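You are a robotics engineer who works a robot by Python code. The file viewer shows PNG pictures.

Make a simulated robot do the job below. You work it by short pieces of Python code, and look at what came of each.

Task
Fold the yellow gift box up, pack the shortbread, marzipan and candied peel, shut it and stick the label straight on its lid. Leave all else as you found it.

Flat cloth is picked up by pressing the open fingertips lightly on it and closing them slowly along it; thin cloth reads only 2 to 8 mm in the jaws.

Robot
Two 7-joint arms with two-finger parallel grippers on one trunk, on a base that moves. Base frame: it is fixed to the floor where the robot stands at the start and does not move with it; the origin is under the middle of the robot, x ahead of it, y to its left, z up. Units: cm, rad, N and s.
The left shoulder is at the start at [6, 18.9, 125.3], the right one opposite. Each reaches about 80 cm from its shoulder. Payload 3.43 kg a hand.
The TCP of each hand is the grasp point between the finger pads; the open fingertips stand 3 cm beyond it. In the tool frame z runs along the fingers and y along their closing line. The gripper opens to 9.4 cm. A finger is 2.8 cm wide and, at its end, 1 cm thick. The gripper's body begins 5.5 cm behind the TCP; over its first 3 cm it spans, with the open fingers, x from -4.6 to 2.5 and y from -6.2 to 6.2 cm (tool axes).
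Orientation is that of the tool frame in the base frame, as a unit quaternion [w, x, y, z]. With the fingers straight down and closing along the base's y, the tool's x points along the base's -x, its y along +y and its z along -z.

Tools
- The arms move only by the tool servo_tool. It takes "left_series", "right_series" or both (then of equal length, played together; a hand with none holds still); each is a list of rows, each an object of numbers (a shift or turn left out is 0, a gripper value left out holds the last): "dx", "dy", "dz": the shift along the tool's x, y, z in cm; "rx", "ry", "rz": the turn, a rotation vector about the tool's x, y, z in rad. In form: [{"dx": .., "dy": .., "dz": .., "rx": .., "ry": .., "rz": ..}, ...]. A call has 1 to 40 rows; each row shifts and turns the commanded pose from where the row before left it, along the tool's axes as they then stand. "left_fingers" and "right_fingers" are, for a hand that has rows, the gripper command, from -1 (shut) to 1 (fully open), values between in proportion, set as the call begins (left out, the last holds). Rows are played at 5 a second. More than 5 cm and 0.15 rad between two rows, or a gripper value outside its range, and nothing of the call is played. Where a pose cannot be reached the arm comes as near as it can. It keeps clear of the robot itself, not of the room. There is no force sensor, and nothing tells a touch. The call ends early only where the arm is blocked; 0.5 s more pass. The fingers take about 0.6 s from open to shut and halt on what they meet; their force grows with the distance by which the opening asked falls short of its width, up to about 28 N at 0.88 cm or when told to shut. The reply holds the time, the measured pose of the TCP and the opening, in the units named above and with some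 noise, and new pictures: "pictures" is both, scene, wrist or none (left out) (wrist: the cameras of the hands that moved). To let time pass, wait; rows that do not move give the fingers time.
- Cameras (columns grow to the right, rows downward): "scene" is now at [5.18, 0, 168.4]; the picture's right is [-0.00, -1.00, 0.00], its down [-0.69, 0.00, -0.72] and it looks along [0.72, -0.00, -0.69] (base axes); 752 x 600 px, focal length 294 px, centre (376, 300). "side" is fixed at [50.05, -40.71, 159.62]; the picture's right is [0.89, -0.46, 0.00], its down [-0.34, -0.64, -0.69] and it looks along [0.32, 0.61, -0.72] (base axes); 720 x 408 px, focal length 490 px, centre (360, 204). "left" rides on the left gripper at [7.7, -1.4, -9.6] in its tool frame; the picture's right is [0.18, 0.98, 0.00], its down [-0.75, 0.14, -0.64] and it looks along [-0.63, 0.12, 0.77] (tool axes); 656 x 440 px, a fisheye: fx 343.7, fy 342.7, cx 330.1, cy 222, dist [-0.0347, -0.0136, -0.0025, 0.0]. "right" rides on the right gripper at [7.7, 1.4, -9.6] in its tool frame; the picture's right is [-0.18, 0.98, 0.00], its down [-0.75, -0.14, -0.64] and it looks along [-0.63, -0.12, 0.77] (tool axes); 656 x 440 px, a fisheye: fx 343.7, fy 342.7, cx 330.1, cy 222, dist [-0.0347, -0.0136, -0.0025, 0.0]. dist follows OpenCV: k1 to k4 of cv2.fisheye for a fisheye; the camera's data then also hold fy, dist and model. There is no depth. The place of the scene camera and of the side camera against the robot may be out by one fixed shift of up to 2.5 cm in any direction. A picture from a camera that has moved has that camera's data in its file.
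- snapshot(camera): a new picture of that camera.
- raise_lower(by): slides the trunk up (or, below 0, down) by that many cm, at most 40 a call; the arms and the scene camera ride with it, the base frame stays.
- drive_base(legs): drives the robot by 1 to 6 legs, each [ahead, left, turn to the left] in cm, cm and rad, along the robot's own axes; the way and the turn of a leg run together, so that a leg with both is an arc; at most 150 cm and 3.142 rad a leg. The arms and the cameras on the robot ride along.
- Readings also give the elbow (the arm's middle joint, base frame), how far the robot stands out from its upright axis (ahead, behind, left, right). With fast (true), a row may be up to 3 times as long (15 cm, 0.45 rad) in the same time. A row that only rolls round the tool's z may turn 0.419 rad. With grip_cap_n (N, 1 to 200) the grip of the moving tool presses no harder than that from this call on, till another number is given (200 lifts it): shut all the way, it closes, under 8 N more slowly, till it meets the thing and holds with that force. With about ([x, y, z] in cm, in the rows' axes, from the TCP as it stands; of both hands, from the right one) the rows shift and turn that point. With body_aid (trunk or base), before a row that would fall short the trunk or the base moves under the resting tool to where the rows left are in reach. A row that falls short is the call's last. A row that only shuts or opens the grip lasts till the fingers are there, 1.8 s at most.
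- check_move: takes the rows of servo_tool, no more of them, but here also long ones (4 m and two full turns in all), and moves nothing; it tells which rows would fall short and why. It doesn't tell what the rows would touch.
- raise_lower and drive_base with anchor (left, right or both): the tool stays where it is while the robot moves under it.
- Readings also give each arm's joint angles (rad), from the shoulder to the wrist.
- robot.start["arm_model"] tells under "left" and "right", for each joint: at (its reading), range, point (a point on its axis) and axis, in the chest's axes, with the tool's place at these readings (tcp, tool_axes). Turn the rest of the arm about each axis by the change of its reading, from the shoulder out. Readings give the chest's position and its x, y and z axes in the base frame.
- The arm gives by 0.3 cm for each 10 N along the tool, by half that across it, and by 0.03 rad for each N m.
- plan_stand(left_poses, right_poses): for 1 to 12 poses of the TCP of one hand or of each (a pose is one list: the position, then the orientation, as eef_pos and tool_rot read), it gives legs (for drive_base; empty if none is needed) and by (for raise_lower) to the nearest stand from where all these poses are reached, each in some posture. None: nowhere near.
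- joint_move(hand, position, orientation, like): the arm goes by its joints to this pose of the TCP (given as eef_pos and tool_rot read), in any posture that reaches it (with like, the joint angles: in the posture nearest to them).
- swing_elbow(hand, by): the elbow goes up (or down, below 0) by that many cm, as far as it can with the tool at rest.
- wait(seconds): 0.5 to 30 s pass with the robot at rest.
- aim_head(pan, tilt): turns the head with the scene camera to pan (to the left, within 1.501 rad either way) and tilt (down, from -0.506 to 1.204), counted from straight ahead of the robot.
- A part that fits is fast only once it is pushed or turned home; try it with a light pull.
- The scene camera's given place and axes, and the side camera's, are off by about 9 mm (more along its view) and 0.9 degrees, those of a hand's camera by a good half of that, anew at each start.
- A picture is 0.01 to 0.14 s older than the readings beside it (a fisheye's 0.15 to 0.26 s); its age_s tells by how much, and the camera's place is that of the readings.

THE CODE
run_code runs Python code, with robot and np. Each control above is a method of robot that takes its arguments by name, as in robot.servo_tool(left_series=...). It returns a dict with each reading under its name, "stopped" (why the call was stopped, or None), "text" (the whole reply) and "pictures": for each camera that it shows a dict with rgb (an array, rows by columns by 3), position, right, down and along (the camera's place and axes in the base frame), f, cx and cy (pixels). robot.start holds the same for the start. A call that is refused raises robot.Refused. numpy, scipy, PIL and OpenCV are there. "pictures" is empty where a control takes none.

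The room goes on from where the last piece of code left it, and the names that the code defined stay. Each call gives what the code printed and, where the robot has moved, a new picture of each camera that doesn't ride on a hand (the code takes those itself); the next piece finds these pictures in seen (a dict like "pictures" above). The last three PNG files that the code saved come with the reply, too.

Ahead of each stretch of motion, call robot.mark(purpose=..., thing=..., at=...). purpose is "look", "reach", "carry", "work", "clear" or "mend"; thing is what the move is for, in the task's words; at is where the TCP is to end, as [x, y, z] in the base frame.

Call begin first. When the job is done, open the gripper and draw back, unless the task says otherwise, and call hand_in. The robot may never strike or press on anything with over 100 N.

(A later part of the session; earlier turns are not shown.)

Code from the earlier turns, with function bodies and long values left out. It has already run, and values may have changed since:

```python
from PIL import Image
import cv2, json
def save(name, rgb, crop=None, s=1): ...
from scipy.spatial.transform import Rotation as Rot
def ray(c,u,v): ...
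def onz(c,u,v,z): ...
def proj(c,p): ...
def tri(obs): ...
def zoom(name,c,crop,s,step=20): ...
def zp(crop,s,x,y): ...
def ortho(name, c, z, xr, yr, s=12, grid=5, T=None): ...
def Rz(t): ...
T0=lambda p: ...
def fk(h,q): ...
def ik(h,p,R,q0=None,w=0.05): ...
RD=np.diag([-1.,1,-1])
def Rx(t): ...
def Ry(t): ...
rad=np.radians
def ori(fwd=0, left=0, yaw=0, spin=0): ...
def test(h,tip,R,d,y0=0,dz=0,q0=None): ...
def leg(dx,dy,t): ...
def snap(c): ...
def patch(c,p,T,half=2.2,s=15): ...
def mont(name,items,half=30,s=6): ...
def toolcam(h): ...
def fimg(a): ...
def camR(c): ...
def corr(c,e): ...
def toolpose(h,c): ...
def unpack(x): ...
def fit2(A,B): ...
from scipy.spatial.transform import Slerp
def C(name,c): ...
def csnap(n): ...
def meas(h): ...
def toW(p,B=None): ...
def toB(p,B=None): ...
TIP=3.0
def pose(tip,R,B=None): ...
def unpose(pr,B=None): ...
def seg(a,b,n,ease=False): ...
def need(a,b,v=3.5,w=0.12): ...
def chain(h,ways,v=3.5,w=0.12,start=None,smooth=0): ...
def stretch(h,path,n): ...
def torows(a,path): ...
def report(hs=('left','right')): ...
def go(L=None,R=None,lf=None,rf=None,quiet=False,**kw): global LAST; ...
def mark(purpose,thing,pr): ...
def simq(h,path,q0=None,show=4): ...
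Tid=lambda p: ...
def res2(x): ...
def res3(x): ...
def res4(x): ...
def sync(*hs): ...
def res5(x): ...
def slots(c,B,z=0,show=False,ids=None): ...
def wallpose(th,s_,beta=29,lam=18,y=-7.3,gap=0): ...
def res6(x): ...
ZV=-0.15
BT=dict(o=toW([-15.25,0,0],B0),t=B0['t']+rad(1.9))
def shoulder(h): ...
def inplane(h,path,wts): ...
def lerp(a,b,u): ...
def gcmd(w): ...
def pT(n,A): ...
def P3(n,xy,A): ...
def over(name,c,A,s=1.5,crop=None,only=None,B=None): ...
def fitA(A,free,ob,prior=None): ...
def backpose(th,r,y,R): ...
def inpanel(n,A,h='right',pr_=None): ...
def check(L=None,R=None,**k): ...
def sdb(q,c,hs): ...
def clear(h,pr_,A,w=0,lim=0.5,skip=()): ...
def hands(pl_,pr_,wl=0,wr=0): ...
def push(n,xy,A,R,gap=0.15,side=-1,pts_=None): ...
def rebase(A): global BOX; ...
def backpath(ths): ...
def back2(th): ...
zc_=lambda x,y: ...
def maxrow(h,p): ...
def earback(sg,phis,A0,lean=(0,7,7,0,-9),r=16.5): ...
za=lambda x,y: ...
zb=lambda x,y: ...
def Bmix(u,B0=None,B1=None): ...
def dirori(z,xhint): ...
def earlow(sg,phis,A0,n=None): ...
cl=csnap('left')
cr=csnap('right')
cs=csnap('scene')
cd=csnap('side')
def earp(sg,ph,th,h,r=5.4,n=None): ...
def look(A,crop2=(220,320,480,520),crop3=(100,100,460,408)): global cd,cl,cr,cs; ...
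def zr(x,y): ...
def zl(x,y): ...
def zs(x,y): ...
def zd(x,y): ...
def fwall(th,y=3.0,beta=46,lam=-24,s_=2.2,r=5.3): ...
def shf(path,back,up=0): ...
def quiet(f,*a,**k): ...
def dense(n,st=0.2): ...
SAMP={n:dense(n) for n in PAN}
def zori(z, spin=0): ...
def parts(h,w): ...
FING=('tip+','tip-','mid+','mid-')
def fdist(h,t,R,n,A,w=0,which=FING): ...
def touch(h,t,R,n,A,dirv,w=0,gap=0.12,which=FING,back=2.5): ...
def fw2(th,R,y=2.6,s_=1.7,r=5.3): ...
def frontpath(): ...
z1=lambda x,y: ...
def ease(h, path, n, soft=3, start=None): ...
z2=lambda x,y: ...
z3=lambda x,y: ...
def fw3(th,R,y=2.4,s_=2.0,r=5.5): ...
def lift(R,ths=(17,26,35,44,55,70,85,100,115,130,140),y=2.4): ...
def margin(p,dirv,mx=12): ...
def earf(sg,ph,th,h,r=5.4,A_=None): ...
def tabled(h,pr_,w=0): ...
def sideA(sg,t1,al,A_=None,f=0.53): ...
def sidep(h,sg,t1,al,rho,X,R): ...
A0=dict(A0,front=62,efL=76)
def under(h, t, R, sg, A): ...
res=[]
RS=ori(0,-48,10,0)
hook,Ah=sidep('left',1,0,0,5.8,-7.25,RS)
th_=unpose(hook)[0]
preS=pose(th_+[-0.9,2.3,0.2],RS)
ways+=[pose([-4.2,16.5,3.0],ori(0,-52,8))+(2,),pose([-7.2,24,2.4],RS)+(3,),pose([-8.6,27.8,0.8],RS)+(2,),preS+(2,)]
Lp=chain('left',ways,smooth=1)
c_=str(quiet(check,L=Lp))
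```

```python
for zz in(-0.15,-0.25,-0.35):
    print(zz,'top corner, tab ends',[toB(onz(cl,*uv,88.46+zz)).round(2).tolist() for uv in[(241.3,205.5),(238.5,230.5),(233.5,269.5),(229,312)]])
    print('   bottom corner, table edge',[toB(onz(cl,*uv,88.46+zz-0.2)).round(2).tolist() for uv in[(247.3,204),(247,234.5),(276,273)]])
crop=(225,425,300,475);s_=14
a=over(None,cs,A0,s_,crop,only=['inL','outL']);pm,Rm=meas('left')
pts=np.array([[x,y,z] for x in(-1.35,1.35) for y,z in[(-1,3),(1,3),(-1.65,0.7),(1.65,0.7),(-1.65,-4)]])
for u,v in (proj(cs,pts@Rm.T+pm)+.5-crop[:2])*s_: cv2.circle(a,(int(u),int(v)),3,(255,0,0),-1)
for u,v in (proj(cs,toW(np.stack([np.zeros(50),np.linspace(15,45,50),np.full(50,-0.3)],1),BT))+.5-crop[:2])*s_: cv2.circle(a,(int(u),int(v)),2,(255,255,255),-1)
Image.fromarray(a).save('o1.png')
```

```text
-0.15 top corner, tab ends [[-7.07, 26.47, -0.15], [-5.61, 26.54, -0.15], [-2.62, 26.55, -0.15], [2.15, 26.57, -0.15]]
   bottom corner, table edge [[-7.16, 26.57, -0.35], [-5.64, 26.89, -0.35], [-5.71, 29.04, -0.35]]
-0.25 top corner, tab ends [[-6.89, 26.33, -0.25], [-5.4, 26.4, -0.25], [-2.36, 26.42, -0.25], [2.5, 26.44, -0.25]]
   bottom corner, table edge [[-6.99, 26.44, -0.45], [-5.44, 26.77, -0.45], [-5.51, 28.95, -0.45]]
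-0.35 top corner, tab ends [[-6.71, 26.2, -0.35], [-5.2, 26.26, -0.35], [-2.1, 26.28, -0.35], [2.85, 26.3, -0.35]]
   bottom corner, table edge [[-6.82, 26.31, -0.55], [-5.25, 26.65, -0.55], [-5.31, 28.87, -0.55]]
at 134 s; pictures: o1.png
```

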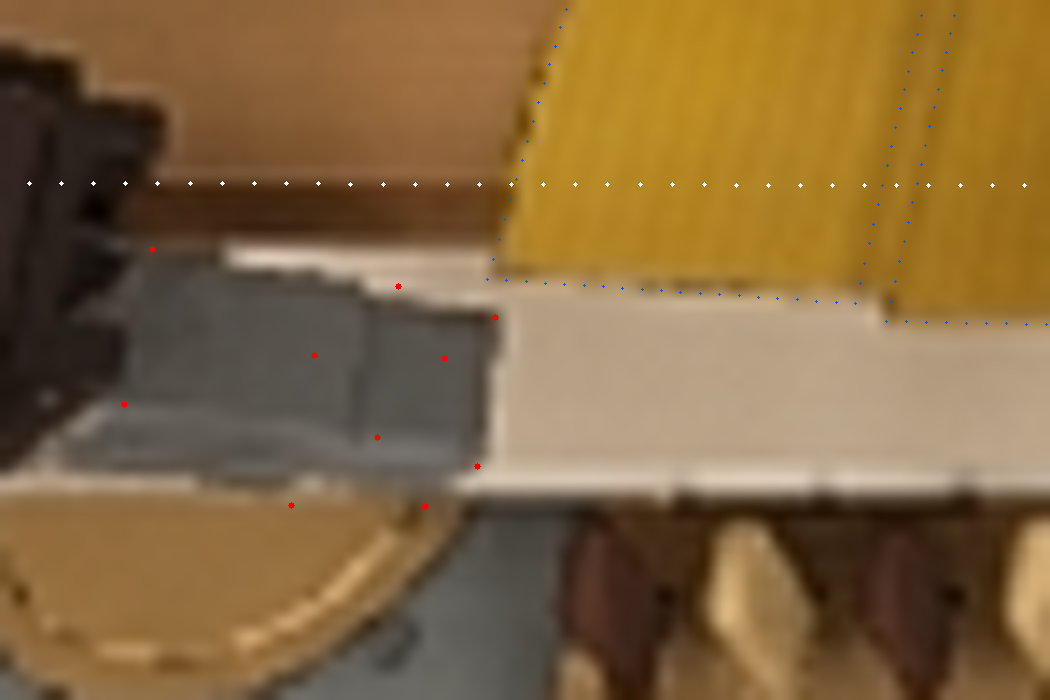

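```python
sync('left')
def oris(sg,tilt,lean): return Rx(rad(-sg*tilt))@Ry(-rad(lean))@RD
def straddle(sg,al,rho,w,X,lean,t1=90,s1=-0.32,A_=None):
    n='inL' if sg>0 else 'inR';A=sideA(sg,t1,al,A_);P2=P3(n,(X,sg*(19.35+rho)),A)-0.22*pT(n,A)[0][:,2]
    s2=11.6-sg*P2[1];tilt=np.degrees(np.arccos(np.clip((s2-s1)/w,-1,1)));R=oris(sg,tilt,lean)
    return pose(P2+sg*w/2*R[:,1]-0.25*R[:,2],R),A,tilt
S1=[]
for t1,al,rho,X,u in[(0,0,5.8,-7.25,0),(7,5,5.8,-7.25,0),(14,10,5.7,-7.25,0),(21,14,5.5,-7.25,0.1),(30,18,4.9,-6.7,.3),(42,21,4.1,-5.2,.6),(54,24,3.2,-3.7,.85),(64,26,2.5,-2.8,1)]:
    R=Slerp([0,1],Rot.from_matrix([RS,oris(1,55,8)]))(u).as_matrix();p,A=sidep('left',1,t1,al,rho,X,R);S1.append(p)
    print(t1,al,unpose(p)[0].round(2),tabled('left',p),clear('left',p,A,0,0.5))
S2=[]
for al,rho,lean in[(48,3.3,8),(62,3.4,9),(76,3.6,10),(90,3.9,11),(102,4.35,12),(113,4.9,13),(120,5.3,14)]:
    p,A,tilt=straddle(1,al,rho,5.5,-2.3,lean,A_=dict(A0,efL=92,ebL=92,front=80,back=80));S2.append(p)
    print(al,round(tilt),unpose(p)[0].round(2),clear('left',p,A,5.5,0.4),hands(p,meas('right'),5.5,9.4),clear('right',meas('right'),A,9.4,2,skip=('base','outR','topR')))
L1=ease('left',[pose(th_+[-0.15,1.0,-0.15],RS),pose(th_+[0,0,-0.1],RS)],4,soft=1)
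L2=ease('left',S1,18,soft=1,start=L1[-1]);L3=ease('left',S2,14,soft=1,start=L2[-1])
print(maxrow('left',L1+L2+L3));simq('left',L1+L2+L3+chain('left',[pose([-2.3,11.3,3],oris(1,0,15))],start=L3[-1],v=1));print(str(quiet(check,L=L1+L2+L3))[:100])
```

```text
0 0 [-7.25 25.15 -3.58] ('tip-', 0.57) ['mid-/inL 0.1']
7 5 [-7.25 25.53 -0.63] ('tip-', 0.61) ['mid-/inL 0.1']
14 10 [-7.25 24.95  2.66] ('tip+', 2.29) ['tip-/inL 0.1']
21 14 [-7.25 24.04  4.82] ('tip+', 4.38) ['tip-/inL 0.1']
30 18 [-6.7  22.38  6.69] ('tip+', 6.19) ['tip-/inL 0.1', 'mid-/inL 0.3']
42 21 [-5.2  20.12  8.27] ('tip+', 7.71) ['tip-/inL 0.1', 'mid-/inL 0.5']
54 24 [-3.7  17.59  9.13] ('tip+', 8.46) ['tip-/inL 0.1']
64 26 [-2.8  15.61  9.37] ('tip+', 8.67) ['tip-/inL 0.1']
48 58 [-2.33 10.68  7.7 ] ['tip-/inL 0.4'] (6.9, 'tip-', 'body') []
62 50 [-2.34 10.32  7.36] ['tip-/inL 0.4'] (6.0, 'tip-', 'root+') []
76 41 [-2.34  9.99  6.93] ['tip-/inL 0.3'] (5.0, 'tip-', 'root+') []
90 31 [-2.35  9.7   6.39] ['tip+/outL 0.4', 'tip-/inL 0.3'] (4.2, 'tip-', 'root+') ['root+/inL 1.8']
102 21 [-2.35  9.43  5.9 ] ['tip+/outL 0.4', 'tip-/inL 0.3'] (3.6, 'tip-', 'root+') []
113 5 [-2.36  9.2   5.57] ['tip+/outL 0.3', 'tip-/inL 0.3'] (2.7, 'mid-', 'root+') []
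120 0 [-2.36  9.07  5.02] ['tip+/outL 0.2', 'mid+/outL 0.2', 'tip+/topL 0.2', 'mid+/topL 0.2', 'tip-/inL 0.3'] (2.3, 'mid-', 'root+') []
(np.float64(1.96), np.float64(0.099))
3 [ 0.8   1.46  0.05  1.59 -2.24 -0.86  1.62] 0.0 0.0 dq 0.02 wrist [ 31.  45. -27.]
7 [ 0.8   1.33  0.05  1.7  -2.25 -0.87  1.63] 0.0 0.0 dq 0.04 wrist [ 31.  45. -23.]
11 [ 0.78  1.2   0.06  1.83 -2.23 -0.88  1.62] 0.0 0.0 dq 0.03 wrist [ 31.  44. -19.]
15 [ 0.71  1.13  0.06  1.9  -2.15 -0.93  1.58] 0.0 0.0 dq 0.02 wrist [ 33.  42. -17.]
19 [ 0.6   1.11  0.07  1.91 -2.05 -0.97  1.54] 0.0 0.0 dq 0.03 wrist [ 35.  39. -17.]
23 [ 0.49  1.14  0.1   1.91 -1.91 -0.99  1.48] 0.0 0.0 dq 0.06 wrist [ 36.  35. -18.]
27 [ 0.31  0.99  0.17  2.05 -1.56 -0.75  1.28] 0.0 0.0 dq 0.11 wrist [ 35.  28. -15.]
31 [ 0.03  0.78  0.33  2.11 -0.9  -0.44  0.88] 0.0 0.0 dq 0.20 wrist [ 34.  20. -12.]
35 [-0.26  0.72  0.43  2.05  0.2  -0.3   0.04] 0.0 0.0 dq 0.20 wrist [ 33.  12. -12.]
39 [-0.18  0.77  0.47  2.02  0.12 -0.38  0.05] 0.0 0.0 dq 0.02 wrist [ 33.  14. -14.]
every row is in reach
at 134 s; pictures: scene, side
```

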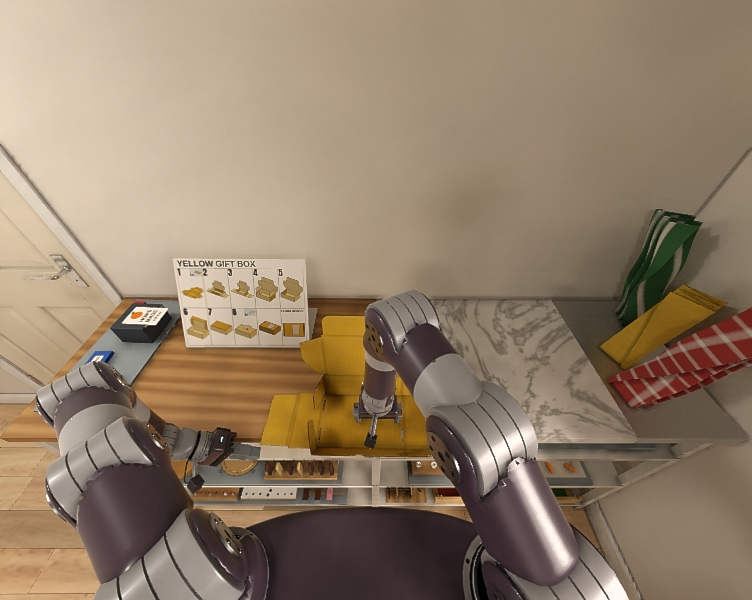

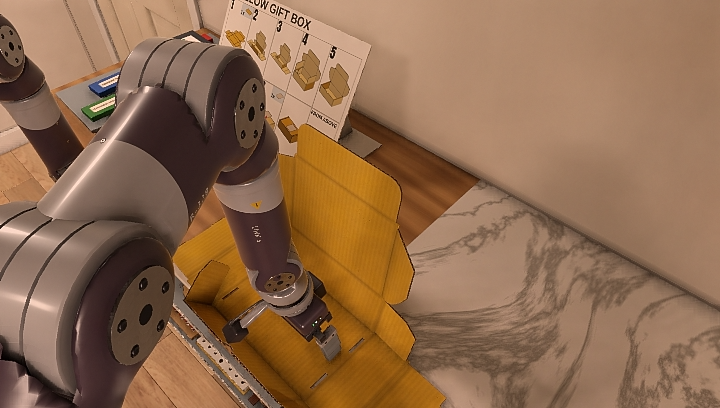

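```python
S1=[]
for t1,al,rho,X,u in[(0,0,5.8,-7.25,0),(7,5,5.4,-7.25,0),(14,10,5.0,-7.25,0),(21,14,4.7,-7.2,0.1),(30,18,4.4,-6.6,.3),(42,21,3.8,-5.2,.6),(54,24,3.1,-3.7,.85),(64,26,2.5,-2.8,1)]:
    R=Slerp([0,1],Rot.from_matrix([RS,oris(1,55,8)]))(u).as_matrix();p,A=sidep('left',1,t1,al,rho,X,R);S1.append(p)
    print(t1,al,unpose(p)[0].round(2),tabled('left',p),clear('left',p,A,0,0.5))
L2=ease('left',S1,18,soft=1,start=L1[-1])
mark('work','left side wall of the yellow gift box',L2[-1])
go(L1+L2)
look(sideA(1,64,26))
```

```text
0 0 [-7.25 25.15 -3.58] ('tip-', 0.57) ['mid-/inL 0.1']
7 5 [-7.25 25.18 -0.93] ('tip-', 0.57) ['mid-/inL 0.1']
14 10 [-7.25 24.68  1.54] ('tip+', 1.3) ['mid-/inL 0.1']
21 14 [-7.2  23.81  3.75] ('tip+', 3.32) ['mid-/inL 0.1']
30 18 [-6.6  22.28  6.1 ] ('tip+', 5.6) ['tip-/inL 0.4', 'mid-/inL 0.1']
42 21 [-5.2  19.98  8.  ] ('tip+', 7.44) ['tip-/inL 0.1', 'mid-/inL 0.5']
54 24 [-3.7  17.52  9.04] ('tip+', 8.37) ['tip-/inL 0.1']
64 26 [-2.8  15.61  9.37] ('tip+', 8.67) ['tip-/inL 0.1']
left tip [-2.83 15.64  9.42] err [-0.03  0.03  0.05] rot [ 0.1 -0.1 -0.3] open 0.0 q [ 0.56  1.09  0.1   1.9  -2.   -0.98  1.52]
right tip [ 0.51 -4.45 -0.05] err [ 0.15 -0.05  0.45] rot [ 0.2  0.  -0.4] open 9.39 q [-0.5   1.02  0.22  1.81  0.91 -0.11 -0.41]
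at 138 s; pictures: scene, side, o1.png, o2.png, o3.png
```

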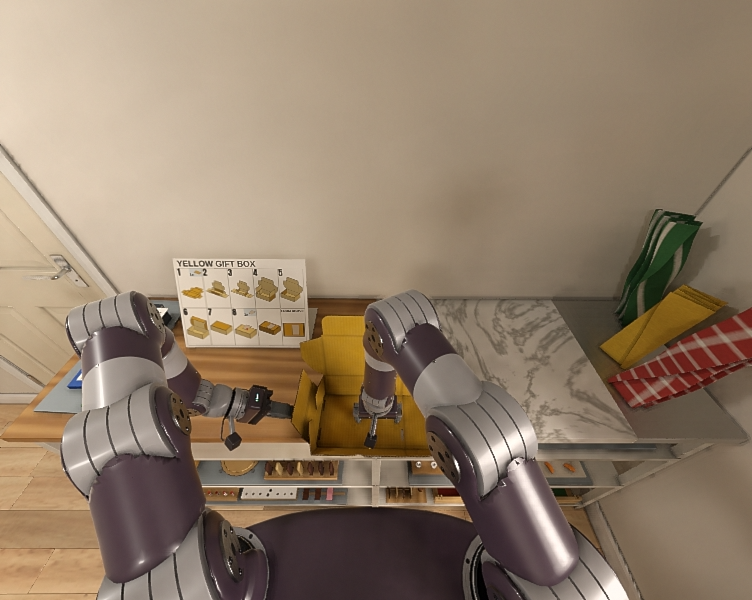

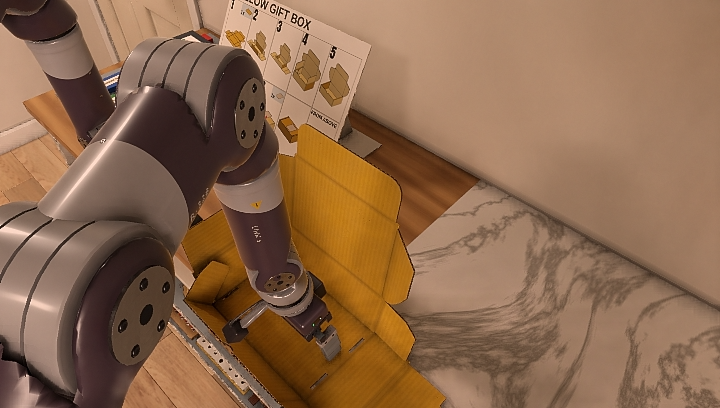

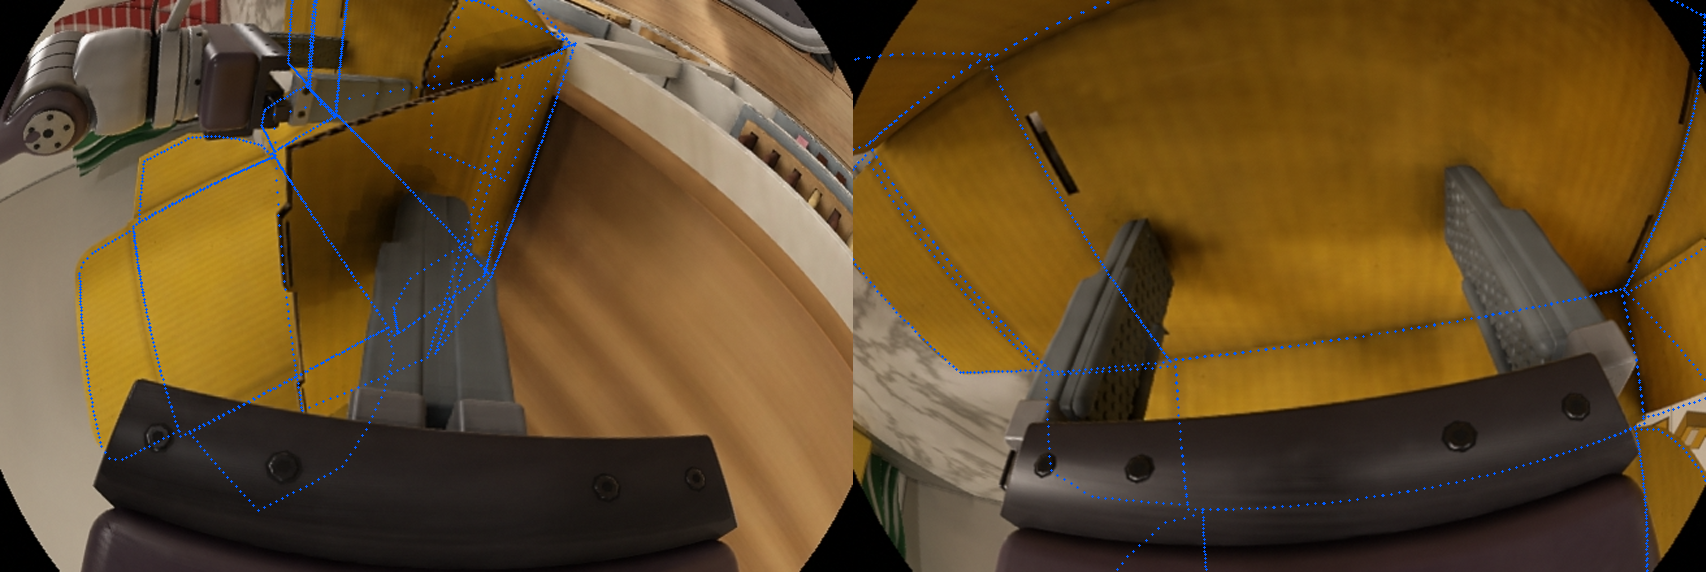

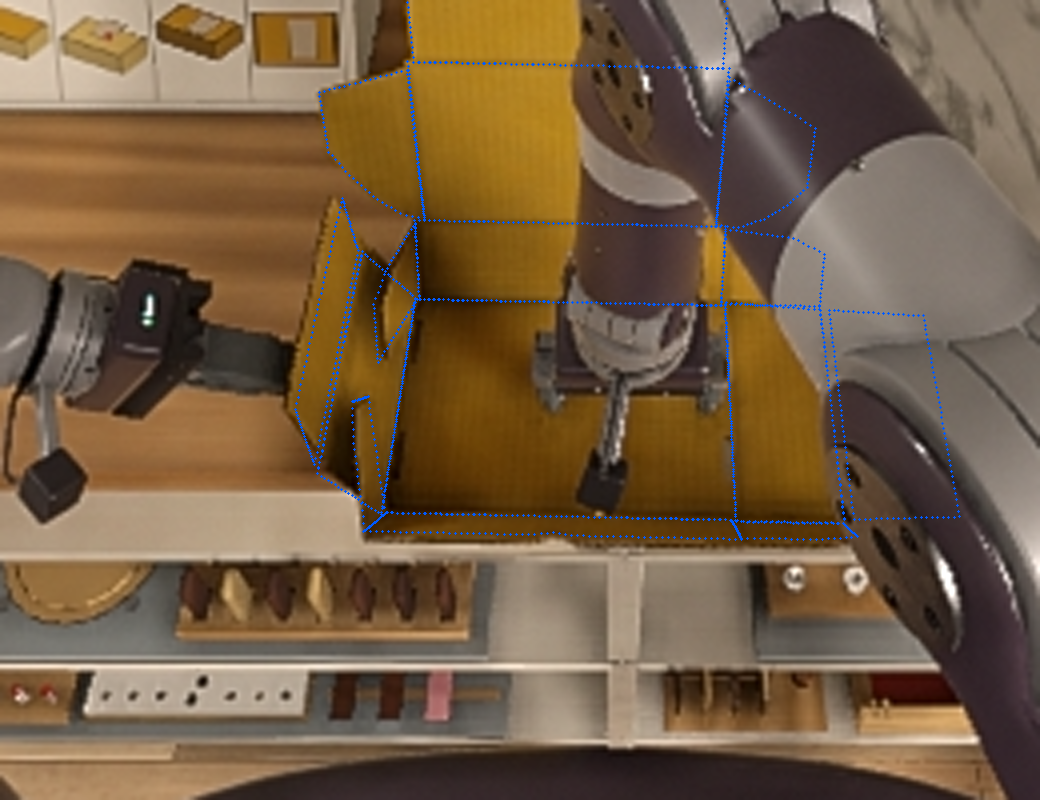

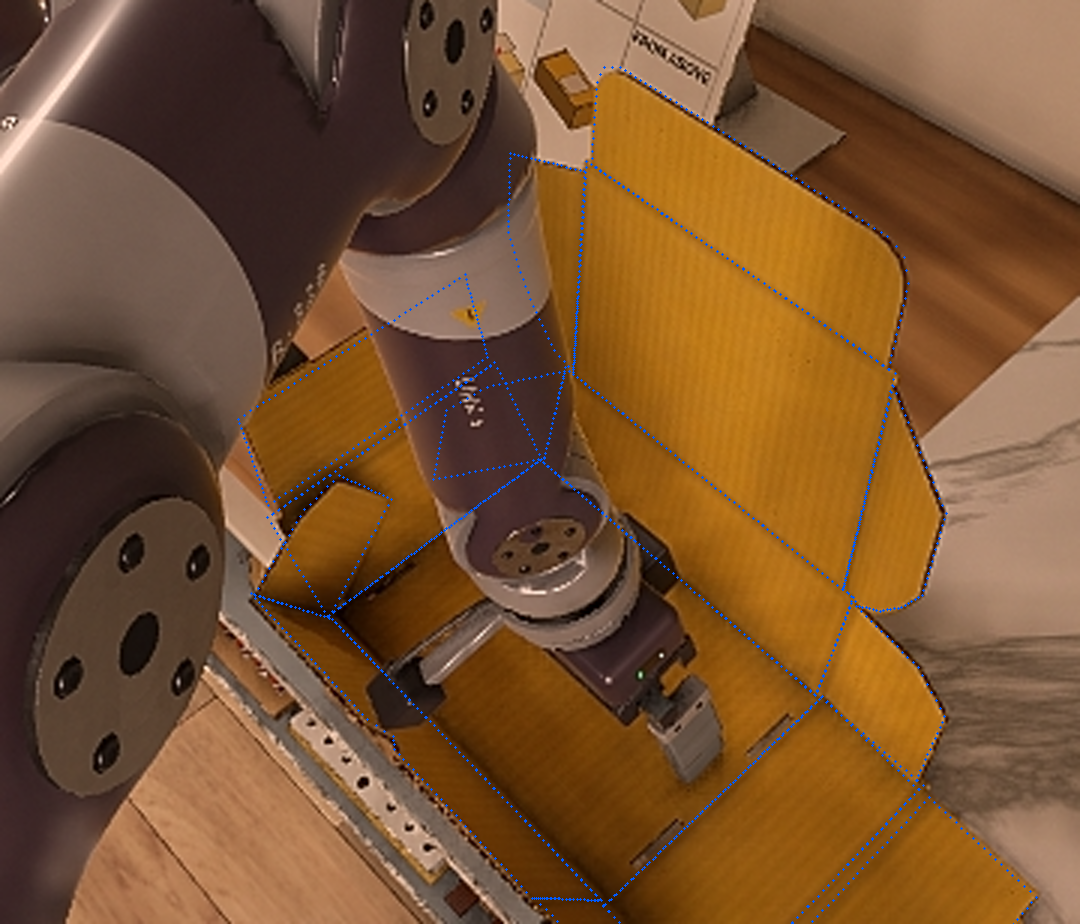

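```python
L3=ease('left',[pose([-2.6,14.3,8.3],oris(1,56,8))]+S2[:4],14,soft=1)
print(maxrow('left',L3),str(quiet(check,L=L3))[:60])
mark('work','left side wall of the yellow gift box',L3[-1])
go(L3,lf=gcmd(5.5))
look(sideA(1,90,90,dict(A0,efL=100,ebL=100,front=78,back=78)))
```

```text
(np.float64(1.14), np.float64(0.057)) every row is in reach
left tip [-2.36  9.7   6.54] err [-0.01  0.    0.15] rot [-0.4 -0.3  0.1] open 5.54 q [ 0.19  0.87  0.28  2.09 -1.29 -0.6   1.11]
right tip [ 0.52 -4.45 -0.05] err [ 0.15 -0.06  0.45] rot [ 0.2 -0.  -0.3] open 9.39 q [-0.5   1.02  0.22  1.81  0.92 -0.11 -0.41]
at 142 s; pictures: scene, side, o1.png, o2.png, o3.png
```

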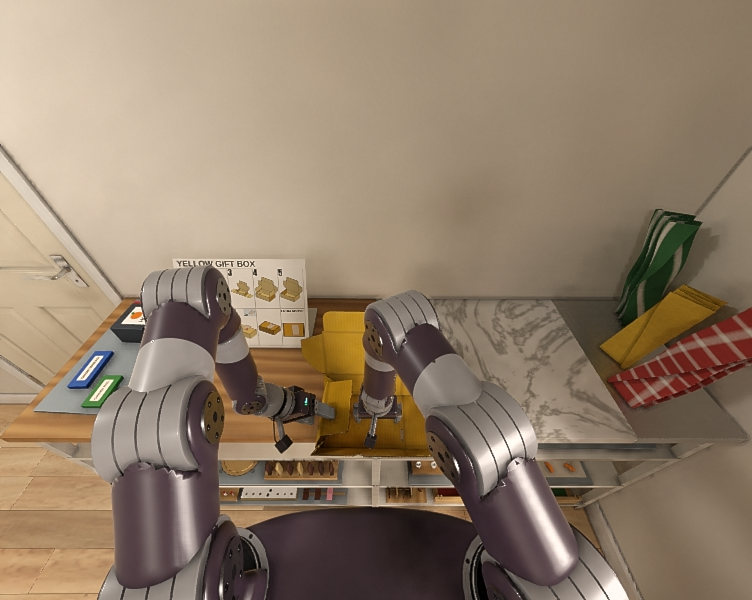

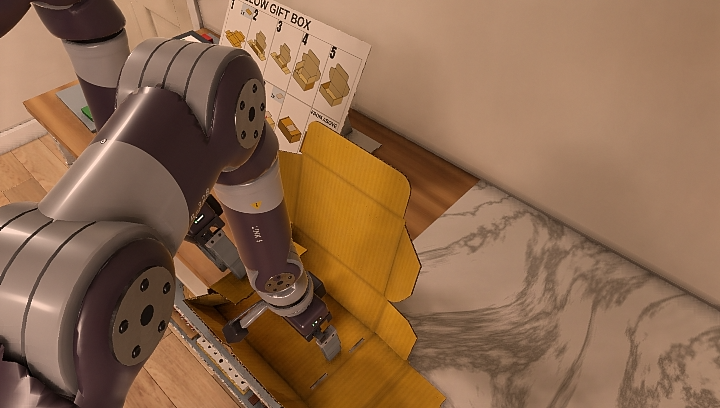

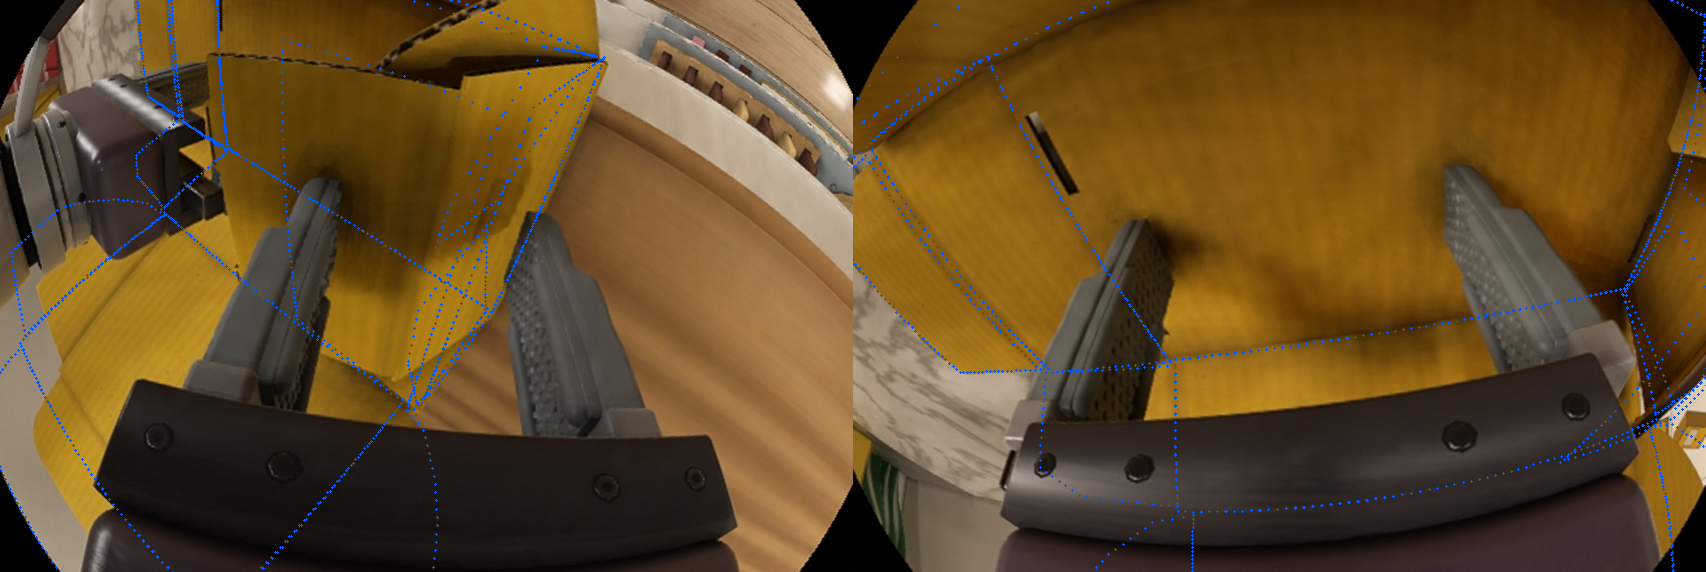

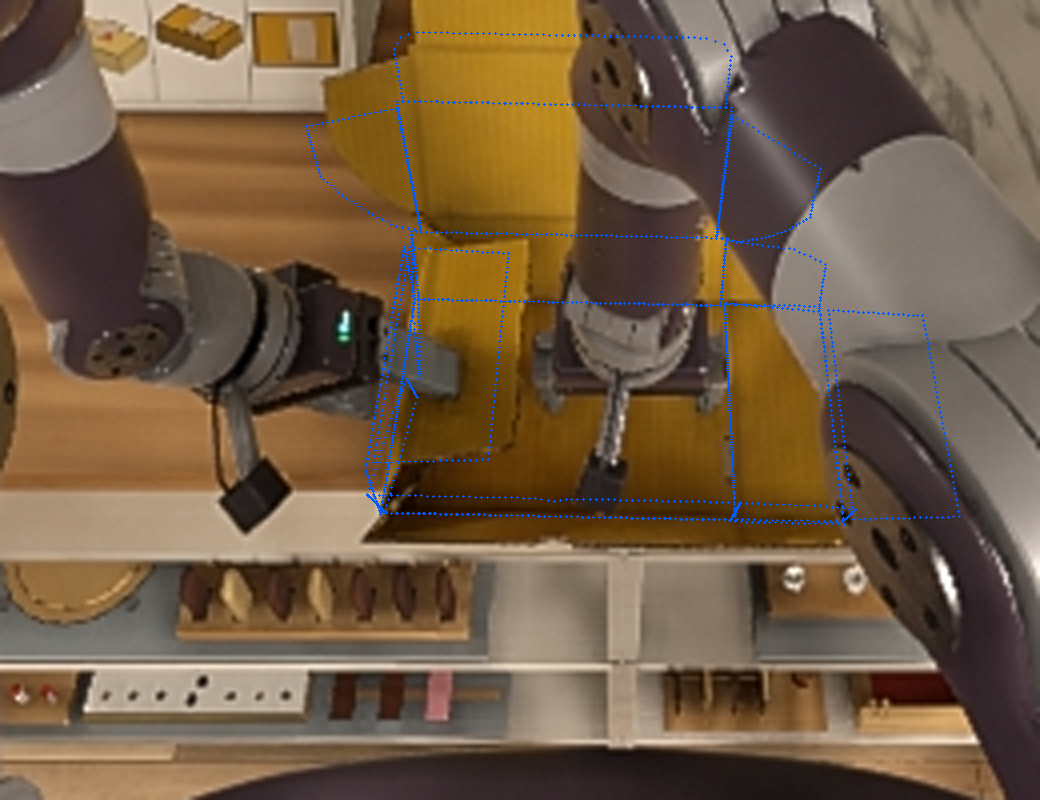

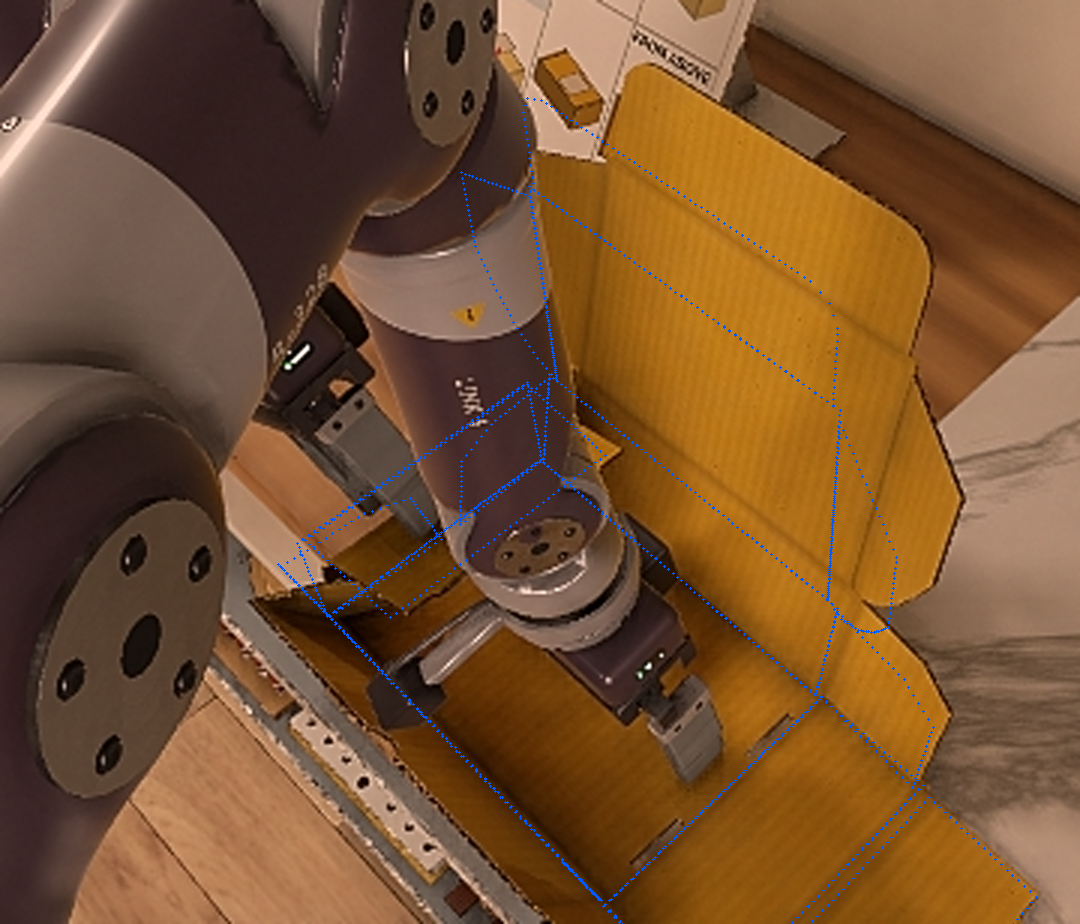

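```python
ob=[(cl,'inL',(-7.1,26.35),zl(209,56)),(cl,'topL',(-7.4,18.7),zl(460,89)),(cl,'outL',(-7.7,18.7),zl(464,77)),(cl,'outL',(7.7,18.7),zl(393,379)),(cl,'base',(-7.6,11.6),zl(606,63)),(cl,'efL',(-14.1,16.2),zl(392,55)),
(cs,'inL',(7.1,26.35),zs(527,241)),(cs,'inL',(-7.1,26.35),zs(512,448)),(cs,'front',(-14.65,11.3),zs(364,541)),(cs,'efL',(-14.1,16.2),zs(415,472)),
(cd,'inL',(-7.1,26.35),zd(407,613)),(cd,'inL',(7.1,26.35),zd(622,452)),(cd,'front',(-14.65,11.3),zd(251,600)),(cd,'efL',(-14.1,16.2),zd(350,583)),(cd,'outL',(-7.7,18.7),zd(329,558)),
(cd,'lid',(29.4,-10.6),zd(914,362)),(cd,'flapR',(26.6,-16.8),zd(964,498)),(cd,'ebR',(12.9,-18.55),zd(951,713)),(cd,'lid',(29.4,10.6),zd(602,158))]
A1=fitA(dict(A0,outL=100,topL=40,inL=35,front=57,back=61,efL=125),['outL','topL','inL','front','back','efL'],ob)
A1['ebL']=120
o1=over(None,cl,A1,1.3);o2=over(None,cr,A1,1.3);Image.fromarray(np.hstack([o1,o2])).save('o1.png')
zoom('z1.png',cs,(295,350,385,465),9)
zoom('z2.png',cl,(130,0,520,340),3)
t,R=unpose(meas('left'))
for sg in(1,-1):
    p=t+sg*5.54/2*R[:,1]
    for n in('inL','outL'):
        Rp_,tp_=pT(n,A1);print(sg,n,p.round(2),((p-tp_)@Rp_).round(2))
```

```text
{'outL': 105.4, 'topL': 3.79, 'inL': 55.42, 'front': 60.08, 'back': 64.38, 'efL': 132.09} res [-1. -5.  2. -5.  1. -4. -0.  0. -2. -2. -0. -0. -0. -0. -1.  0. -0. -1.
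  2. -1. -2.  1. -1. -1. -1. -1. -5. -1. -3.  3. -0.  1. -0.  1. -1.  0.
  1. -1.]
1 inL [-2.36 12.04  5.1 ] [-2.36 16.32  1.46]
1 outL [-2.36 12.04  5.1 ] [-2.36 16.54 -1.81]
-1 inL [-2.37  7.32  8.  ] [-2.37 21.63 -0.09]
-1 outL [-2.37  7.32  8.  ] [-2.37 20.6   1.96]
at 142 s; pictures: o1.png, z1.png, z2.png
```

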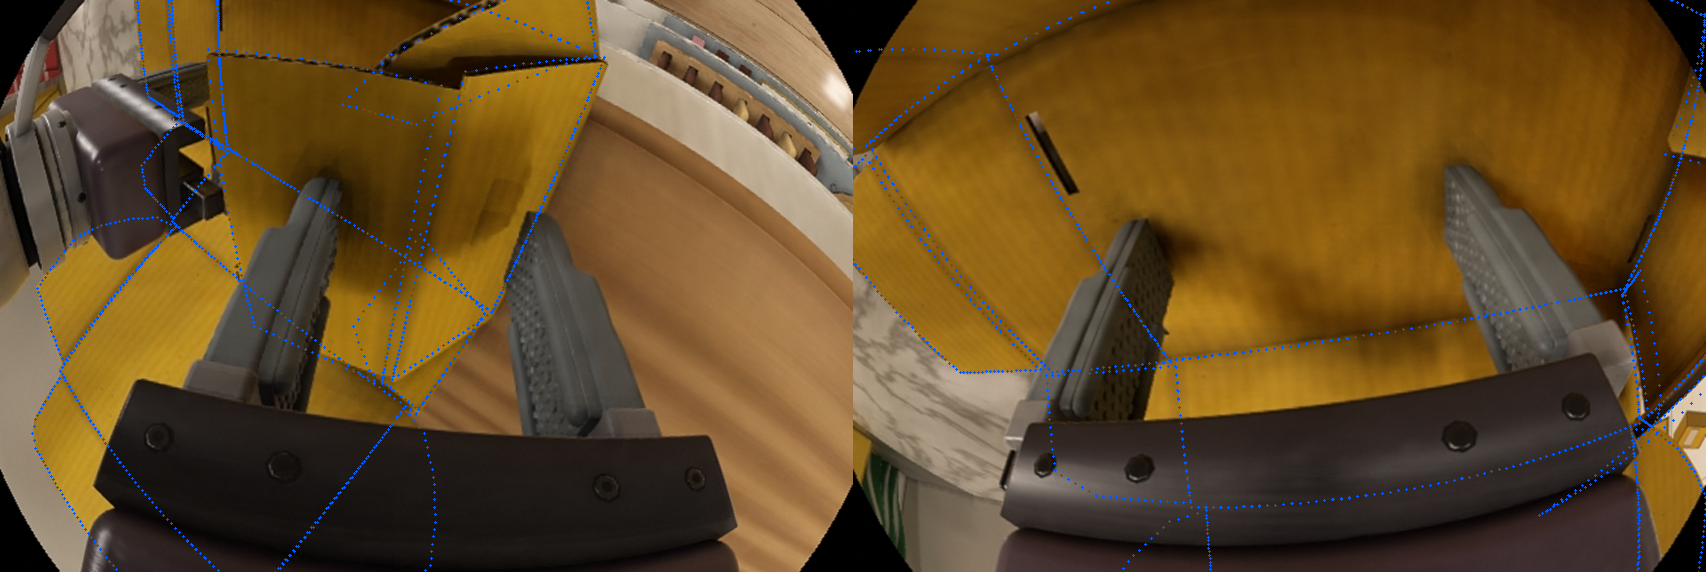

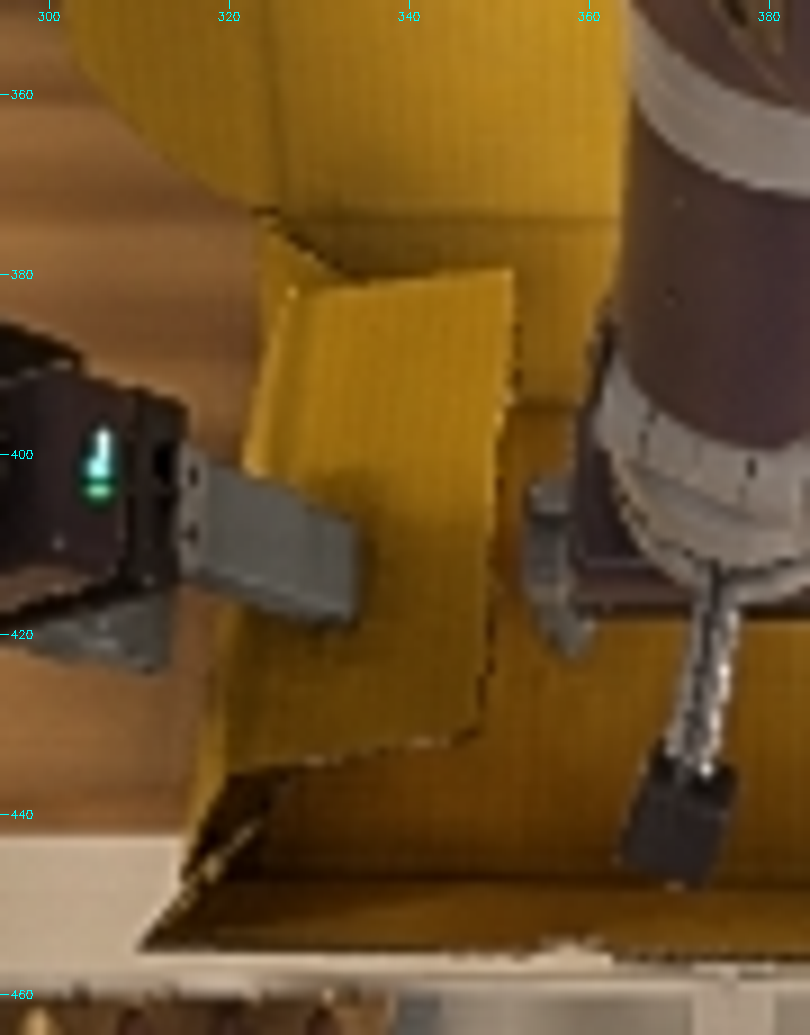

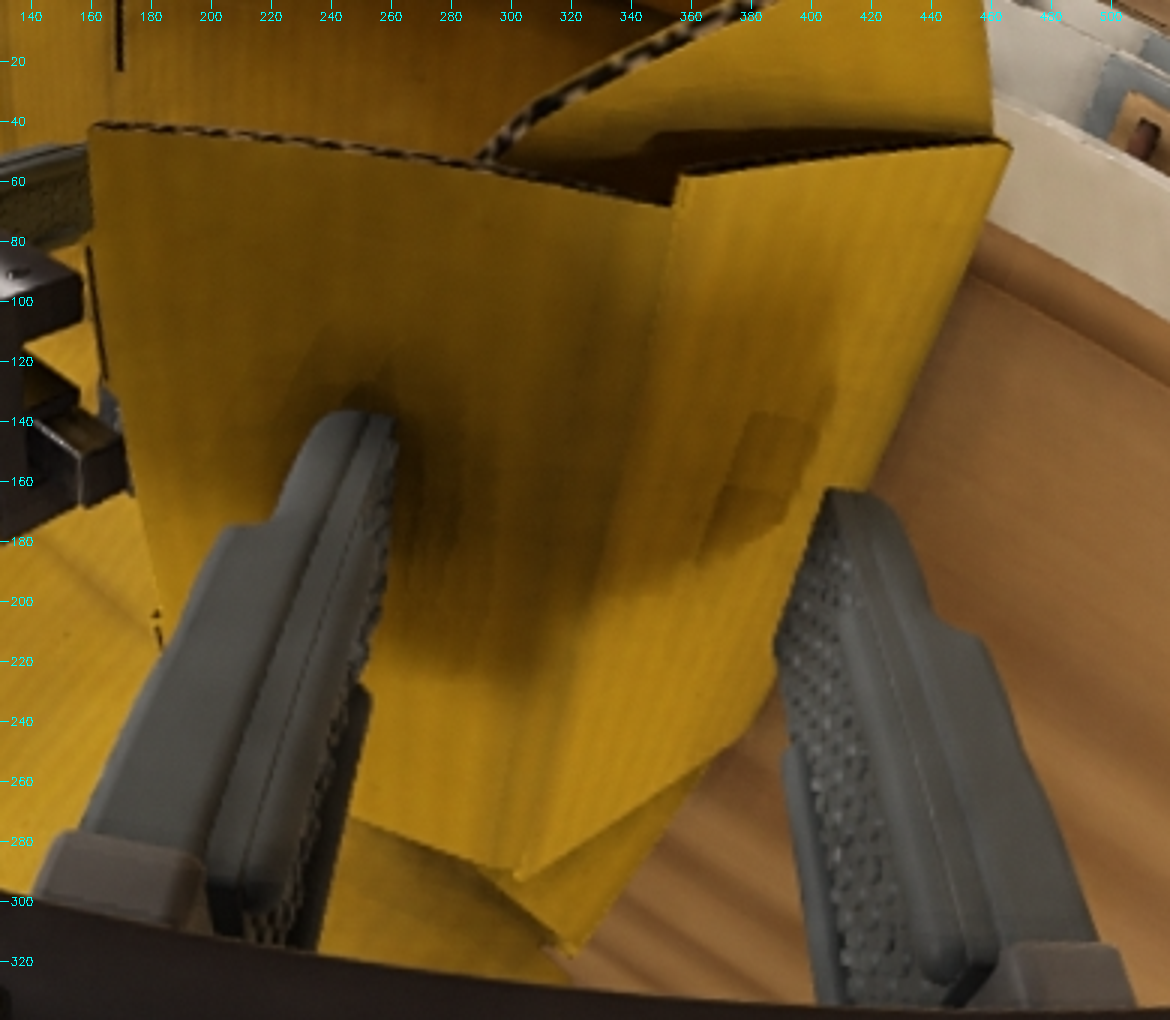

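```python
from scipy.optimize import minimize
EP_=np.concatenate([np.linspace([6.8,0],[6.5,4.9],14),np.linspace([6.5,4.9],[5.3,7.25],8)[1:],np.linspace([5.3,7.25],[0.3,7.25],5)[1:]])
def earpts(th,ph):
    t,p=rad(th),rad(ph);w=np.array([-np.cos(t),0,np.sin(t)]);n=np.array([np.sin(t),0,np.cos(t)]);u=np.sin(p)*n+np.cos(p)*np.array([0,1,0])
    return np.array([-7.6,11.3,ZV])+EP_[:,:1]*w+EP_[:,1:]*u
def simear(path,th,ph,mu=0.35,kw=0.3,fw=0.07,thset=54,ke=0.087,fe=0.02,phset=63,f=0.5,n=8):
    K=60.;out=[];prev=None;N={}
    seq=np.concatenate([np.linspace(path[i],path[i+1],n+1)[:-1] for i in range(len(path)-1)]+[[path[-1]]])
    for i,(t1,al) in enumerate(seq):
        A=sideA(1,t1,al,{},f);fr={k:pT(k,A) for k in('inL','topL','outL')}
        def loc(x,k): return (earpts(*x)-fr[k][1])@fr[k][0]
        def pen(x,k):
            q=loc(x,k);lo,hi,xm={'inL':(19.3,26.35,7.35),'topL':(18.65,19.4,7.4),'outL':(11.6,18.75,7.7)}[k]
            d=np.minimum(0.05-q[:,2],(xm-abs(q[:,0]))*1.0)
            return np.where((q[:,1]>lo)&(q[:,1]<hi)&(q[:,2]>-0.8),np.maximum(d,0),0)
        x0=np.array([th,ph]);x=x0.copy()
        for it in range(4):
            def En(x):
                e=100*(0.5*kw*rad(x[0]-thset)**2+fw*abs(rad(x[0]-x0[0]))+0.5*ke*rad(x[1]-phset)**2+fe*abs(rad(x[1]-x0[1])))
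                for k in fr:
                    e+=0.5*K*(pen(x,k)**2).sum()
                    if prev is not None and k in N: e+=mu*(N[k]*np.linalg.norm((loc(x,k)-prev[k])[:,:2],axis=1)).sum()
                return e
            x=minimize(En,x,method='Nelder-Mead',options=dict(initial_simplex=[x,x+[1,0],x+[0,1.5]],xatol=.03,fatol=1e-4)).x
            N={k:0.5*N.get(k,0)+0.5*K*pen(x,k) for k in fr}
        th,ph=x;prev={k:loc(x,k) for k in fr}
        if i%n==0: out.append('(%d,%d)->th%d ph%d N%.0f'%(t1,al,th,ph,N['inL'].sum()+N['topL'].sum()))
    print(' '.join(out))
import time;t_=time.time()
print('as done');simear([(66,22),(85,40),(97,50),(105,59)],60,77)
for mu in(0.3,0.6):
    print('mu',mu)
    simear([(105,59),(100,80),(95,100),(90,120),(88,145),(89,178)],60,131,mu=mu)
    simear([(105,59),(90,72),(78,86),(76,100),(79,112),(86,125),(88,145),(89,178)],60,131,mu=mu)
    simear([(105,59),(88,65),(70,80),(68,98),(70,112),(78,115),(86,125),(88,145),(89,178)],60,131,mu=mu)
print(time.time()-t_)
```

```text
as done
(66,22)->th60 ph76 N0 (85,40)->th59 ph87 N1 (97,50)->th60 ph107 N4 (105,59)->th64 ph124 N11
mu 0.3
(105,59)->th60 ph125 N3 (100,80)->th61 ph129 N22 (95,100)->th73 ph152 N99 (90,120)->th77 ph148 N45 (88,145)->th70 ph108 N37 (89,178)->th65 ph99 N0
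(105,59)->th60 ph125 N3 (90,72)->th57 ph106 N2 (78,86)->th57 ph100 N4 (76,100)->th66 ph112 N27 (79,112)->th87 ph133 N32 (86,125)->th77 ph86 N1 (88,145)->th78 ph90 N13 (89,178)->th80 ph91 N18
(105,59)->th60 ph125 N3 (88,65)->th56 ph100 N1 (70,80)->th56 ph86 N1 (68,98)->th62 ph97 N13 (70,112)->th79 ph120 N26 (78,115)->th91 ph132 N14 (86,125)->th77 ph86 N1 (88,145)->th78 ph90 N13 (89,178)->th80 ph91 N19
mu 0.6
(105,59)->th60 ph125 N3 (100,80)->th59 ph122 N133 (95,100)->th56 ph118 N23 (90,120)->th56 ph113 N5 (88,145)->th59 ph99 N12 (89,178)->th61 ph99 N0
(105,59)->th60 ph125 N3 (90,72)->th56 ph106 N7 (78,86)->th56 ph96 N78 (76,100)->th56 ph95 N229 (79,112)->th54 ph99 N30 (86,125)->th54 ph100 N0 (88,145)->th56 ph98 N13 (89,178)->th57 ph99 N0
(105,59)->th60 ph125 N3 (88,65)->th55 ph100 N1 (70,80)->th56 ph84 N10 (68,98)->th58 ph85 N260 (70,112)->th57 ph89 N15 (78,115)->th57 ph97 N26 (86,125)->th62 ph103 N34 (88,145)->th65 ph104 N20 (89,178)->th67 ph99 N0
42.89573264122009
at 142 s; pictures: none, as the robot has not moved
```

```python
def pinpose(sg,t1,al,rho,w,X,tilt,lean,f=0.4,off=0.1):
    n='inL' if sg>0 else 'inR';A=sideA(sg,t1,al,f=f);P2=P3(n,(X,sg*(19.35+rho)),A)-off*pT(n,A)[0][:,2]
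    R=oris(sg,tilt,lean);return pose(P2+sg*w/2*R[:,1],R)
p0=pinpose(1,105.4,59.2,2.28,5.54,-2.36,31,11,f=0.25);print(unpose(p0)[0],unpose(meas('left'))[0])
W=[pinpose(1,t1,al,2.3,5.54,-2.36,tl_,11,f=f) for t1,al,tl_,f in[(97,62,32,.3),(88,68,33,.35),(78,79,34,.4),(71,92,35,.4),(70,100,35,.4)]]
print([unpose(p)[0].round(2).tolist() for p in W])
Lp=ease('left',W,9,soft=1);print(str(quiet(check,L=Lp))[:60])
mark('work','left side wall of the yellow gift box',Lp[-1])
go(Lp)
look(sideA(1,70,100,dict(A0,efL=100,ebL=100,front=62,back=66),f=.4))
```

```text
[-2.36        9.59036011  6.53207801] [-2.36208036  9.67981888  6.54997657]
[[-2.36, 10.69, 6.93], [-2.36, 11.87, 7.07], [-2.36, 13.08, 6.85], [-2.36, 13.81, 6.36], [-2.36, 13.83, 6.04]]
every row is in reach
left tip [-2.41 13.84  6.1 ] err [-0.05  0.02  0.06] rot [-0.2 -0.3  0.1] open 5.52 q [ 0.36  0.94  0.22  2.04 -1.53 -0.64  1.19]
right tip [ 0.51 -4.45 -0.05] err [ 0.14 -0.06  0.45] rot [ 0.2 -0.  -0.3] open 9.39 q [-0.5   1.02  0.22  1.81  0.91 -0.11 -0.41]
at 144 s; pictures: scene, side, o1.png, o2.png, o3.png
```

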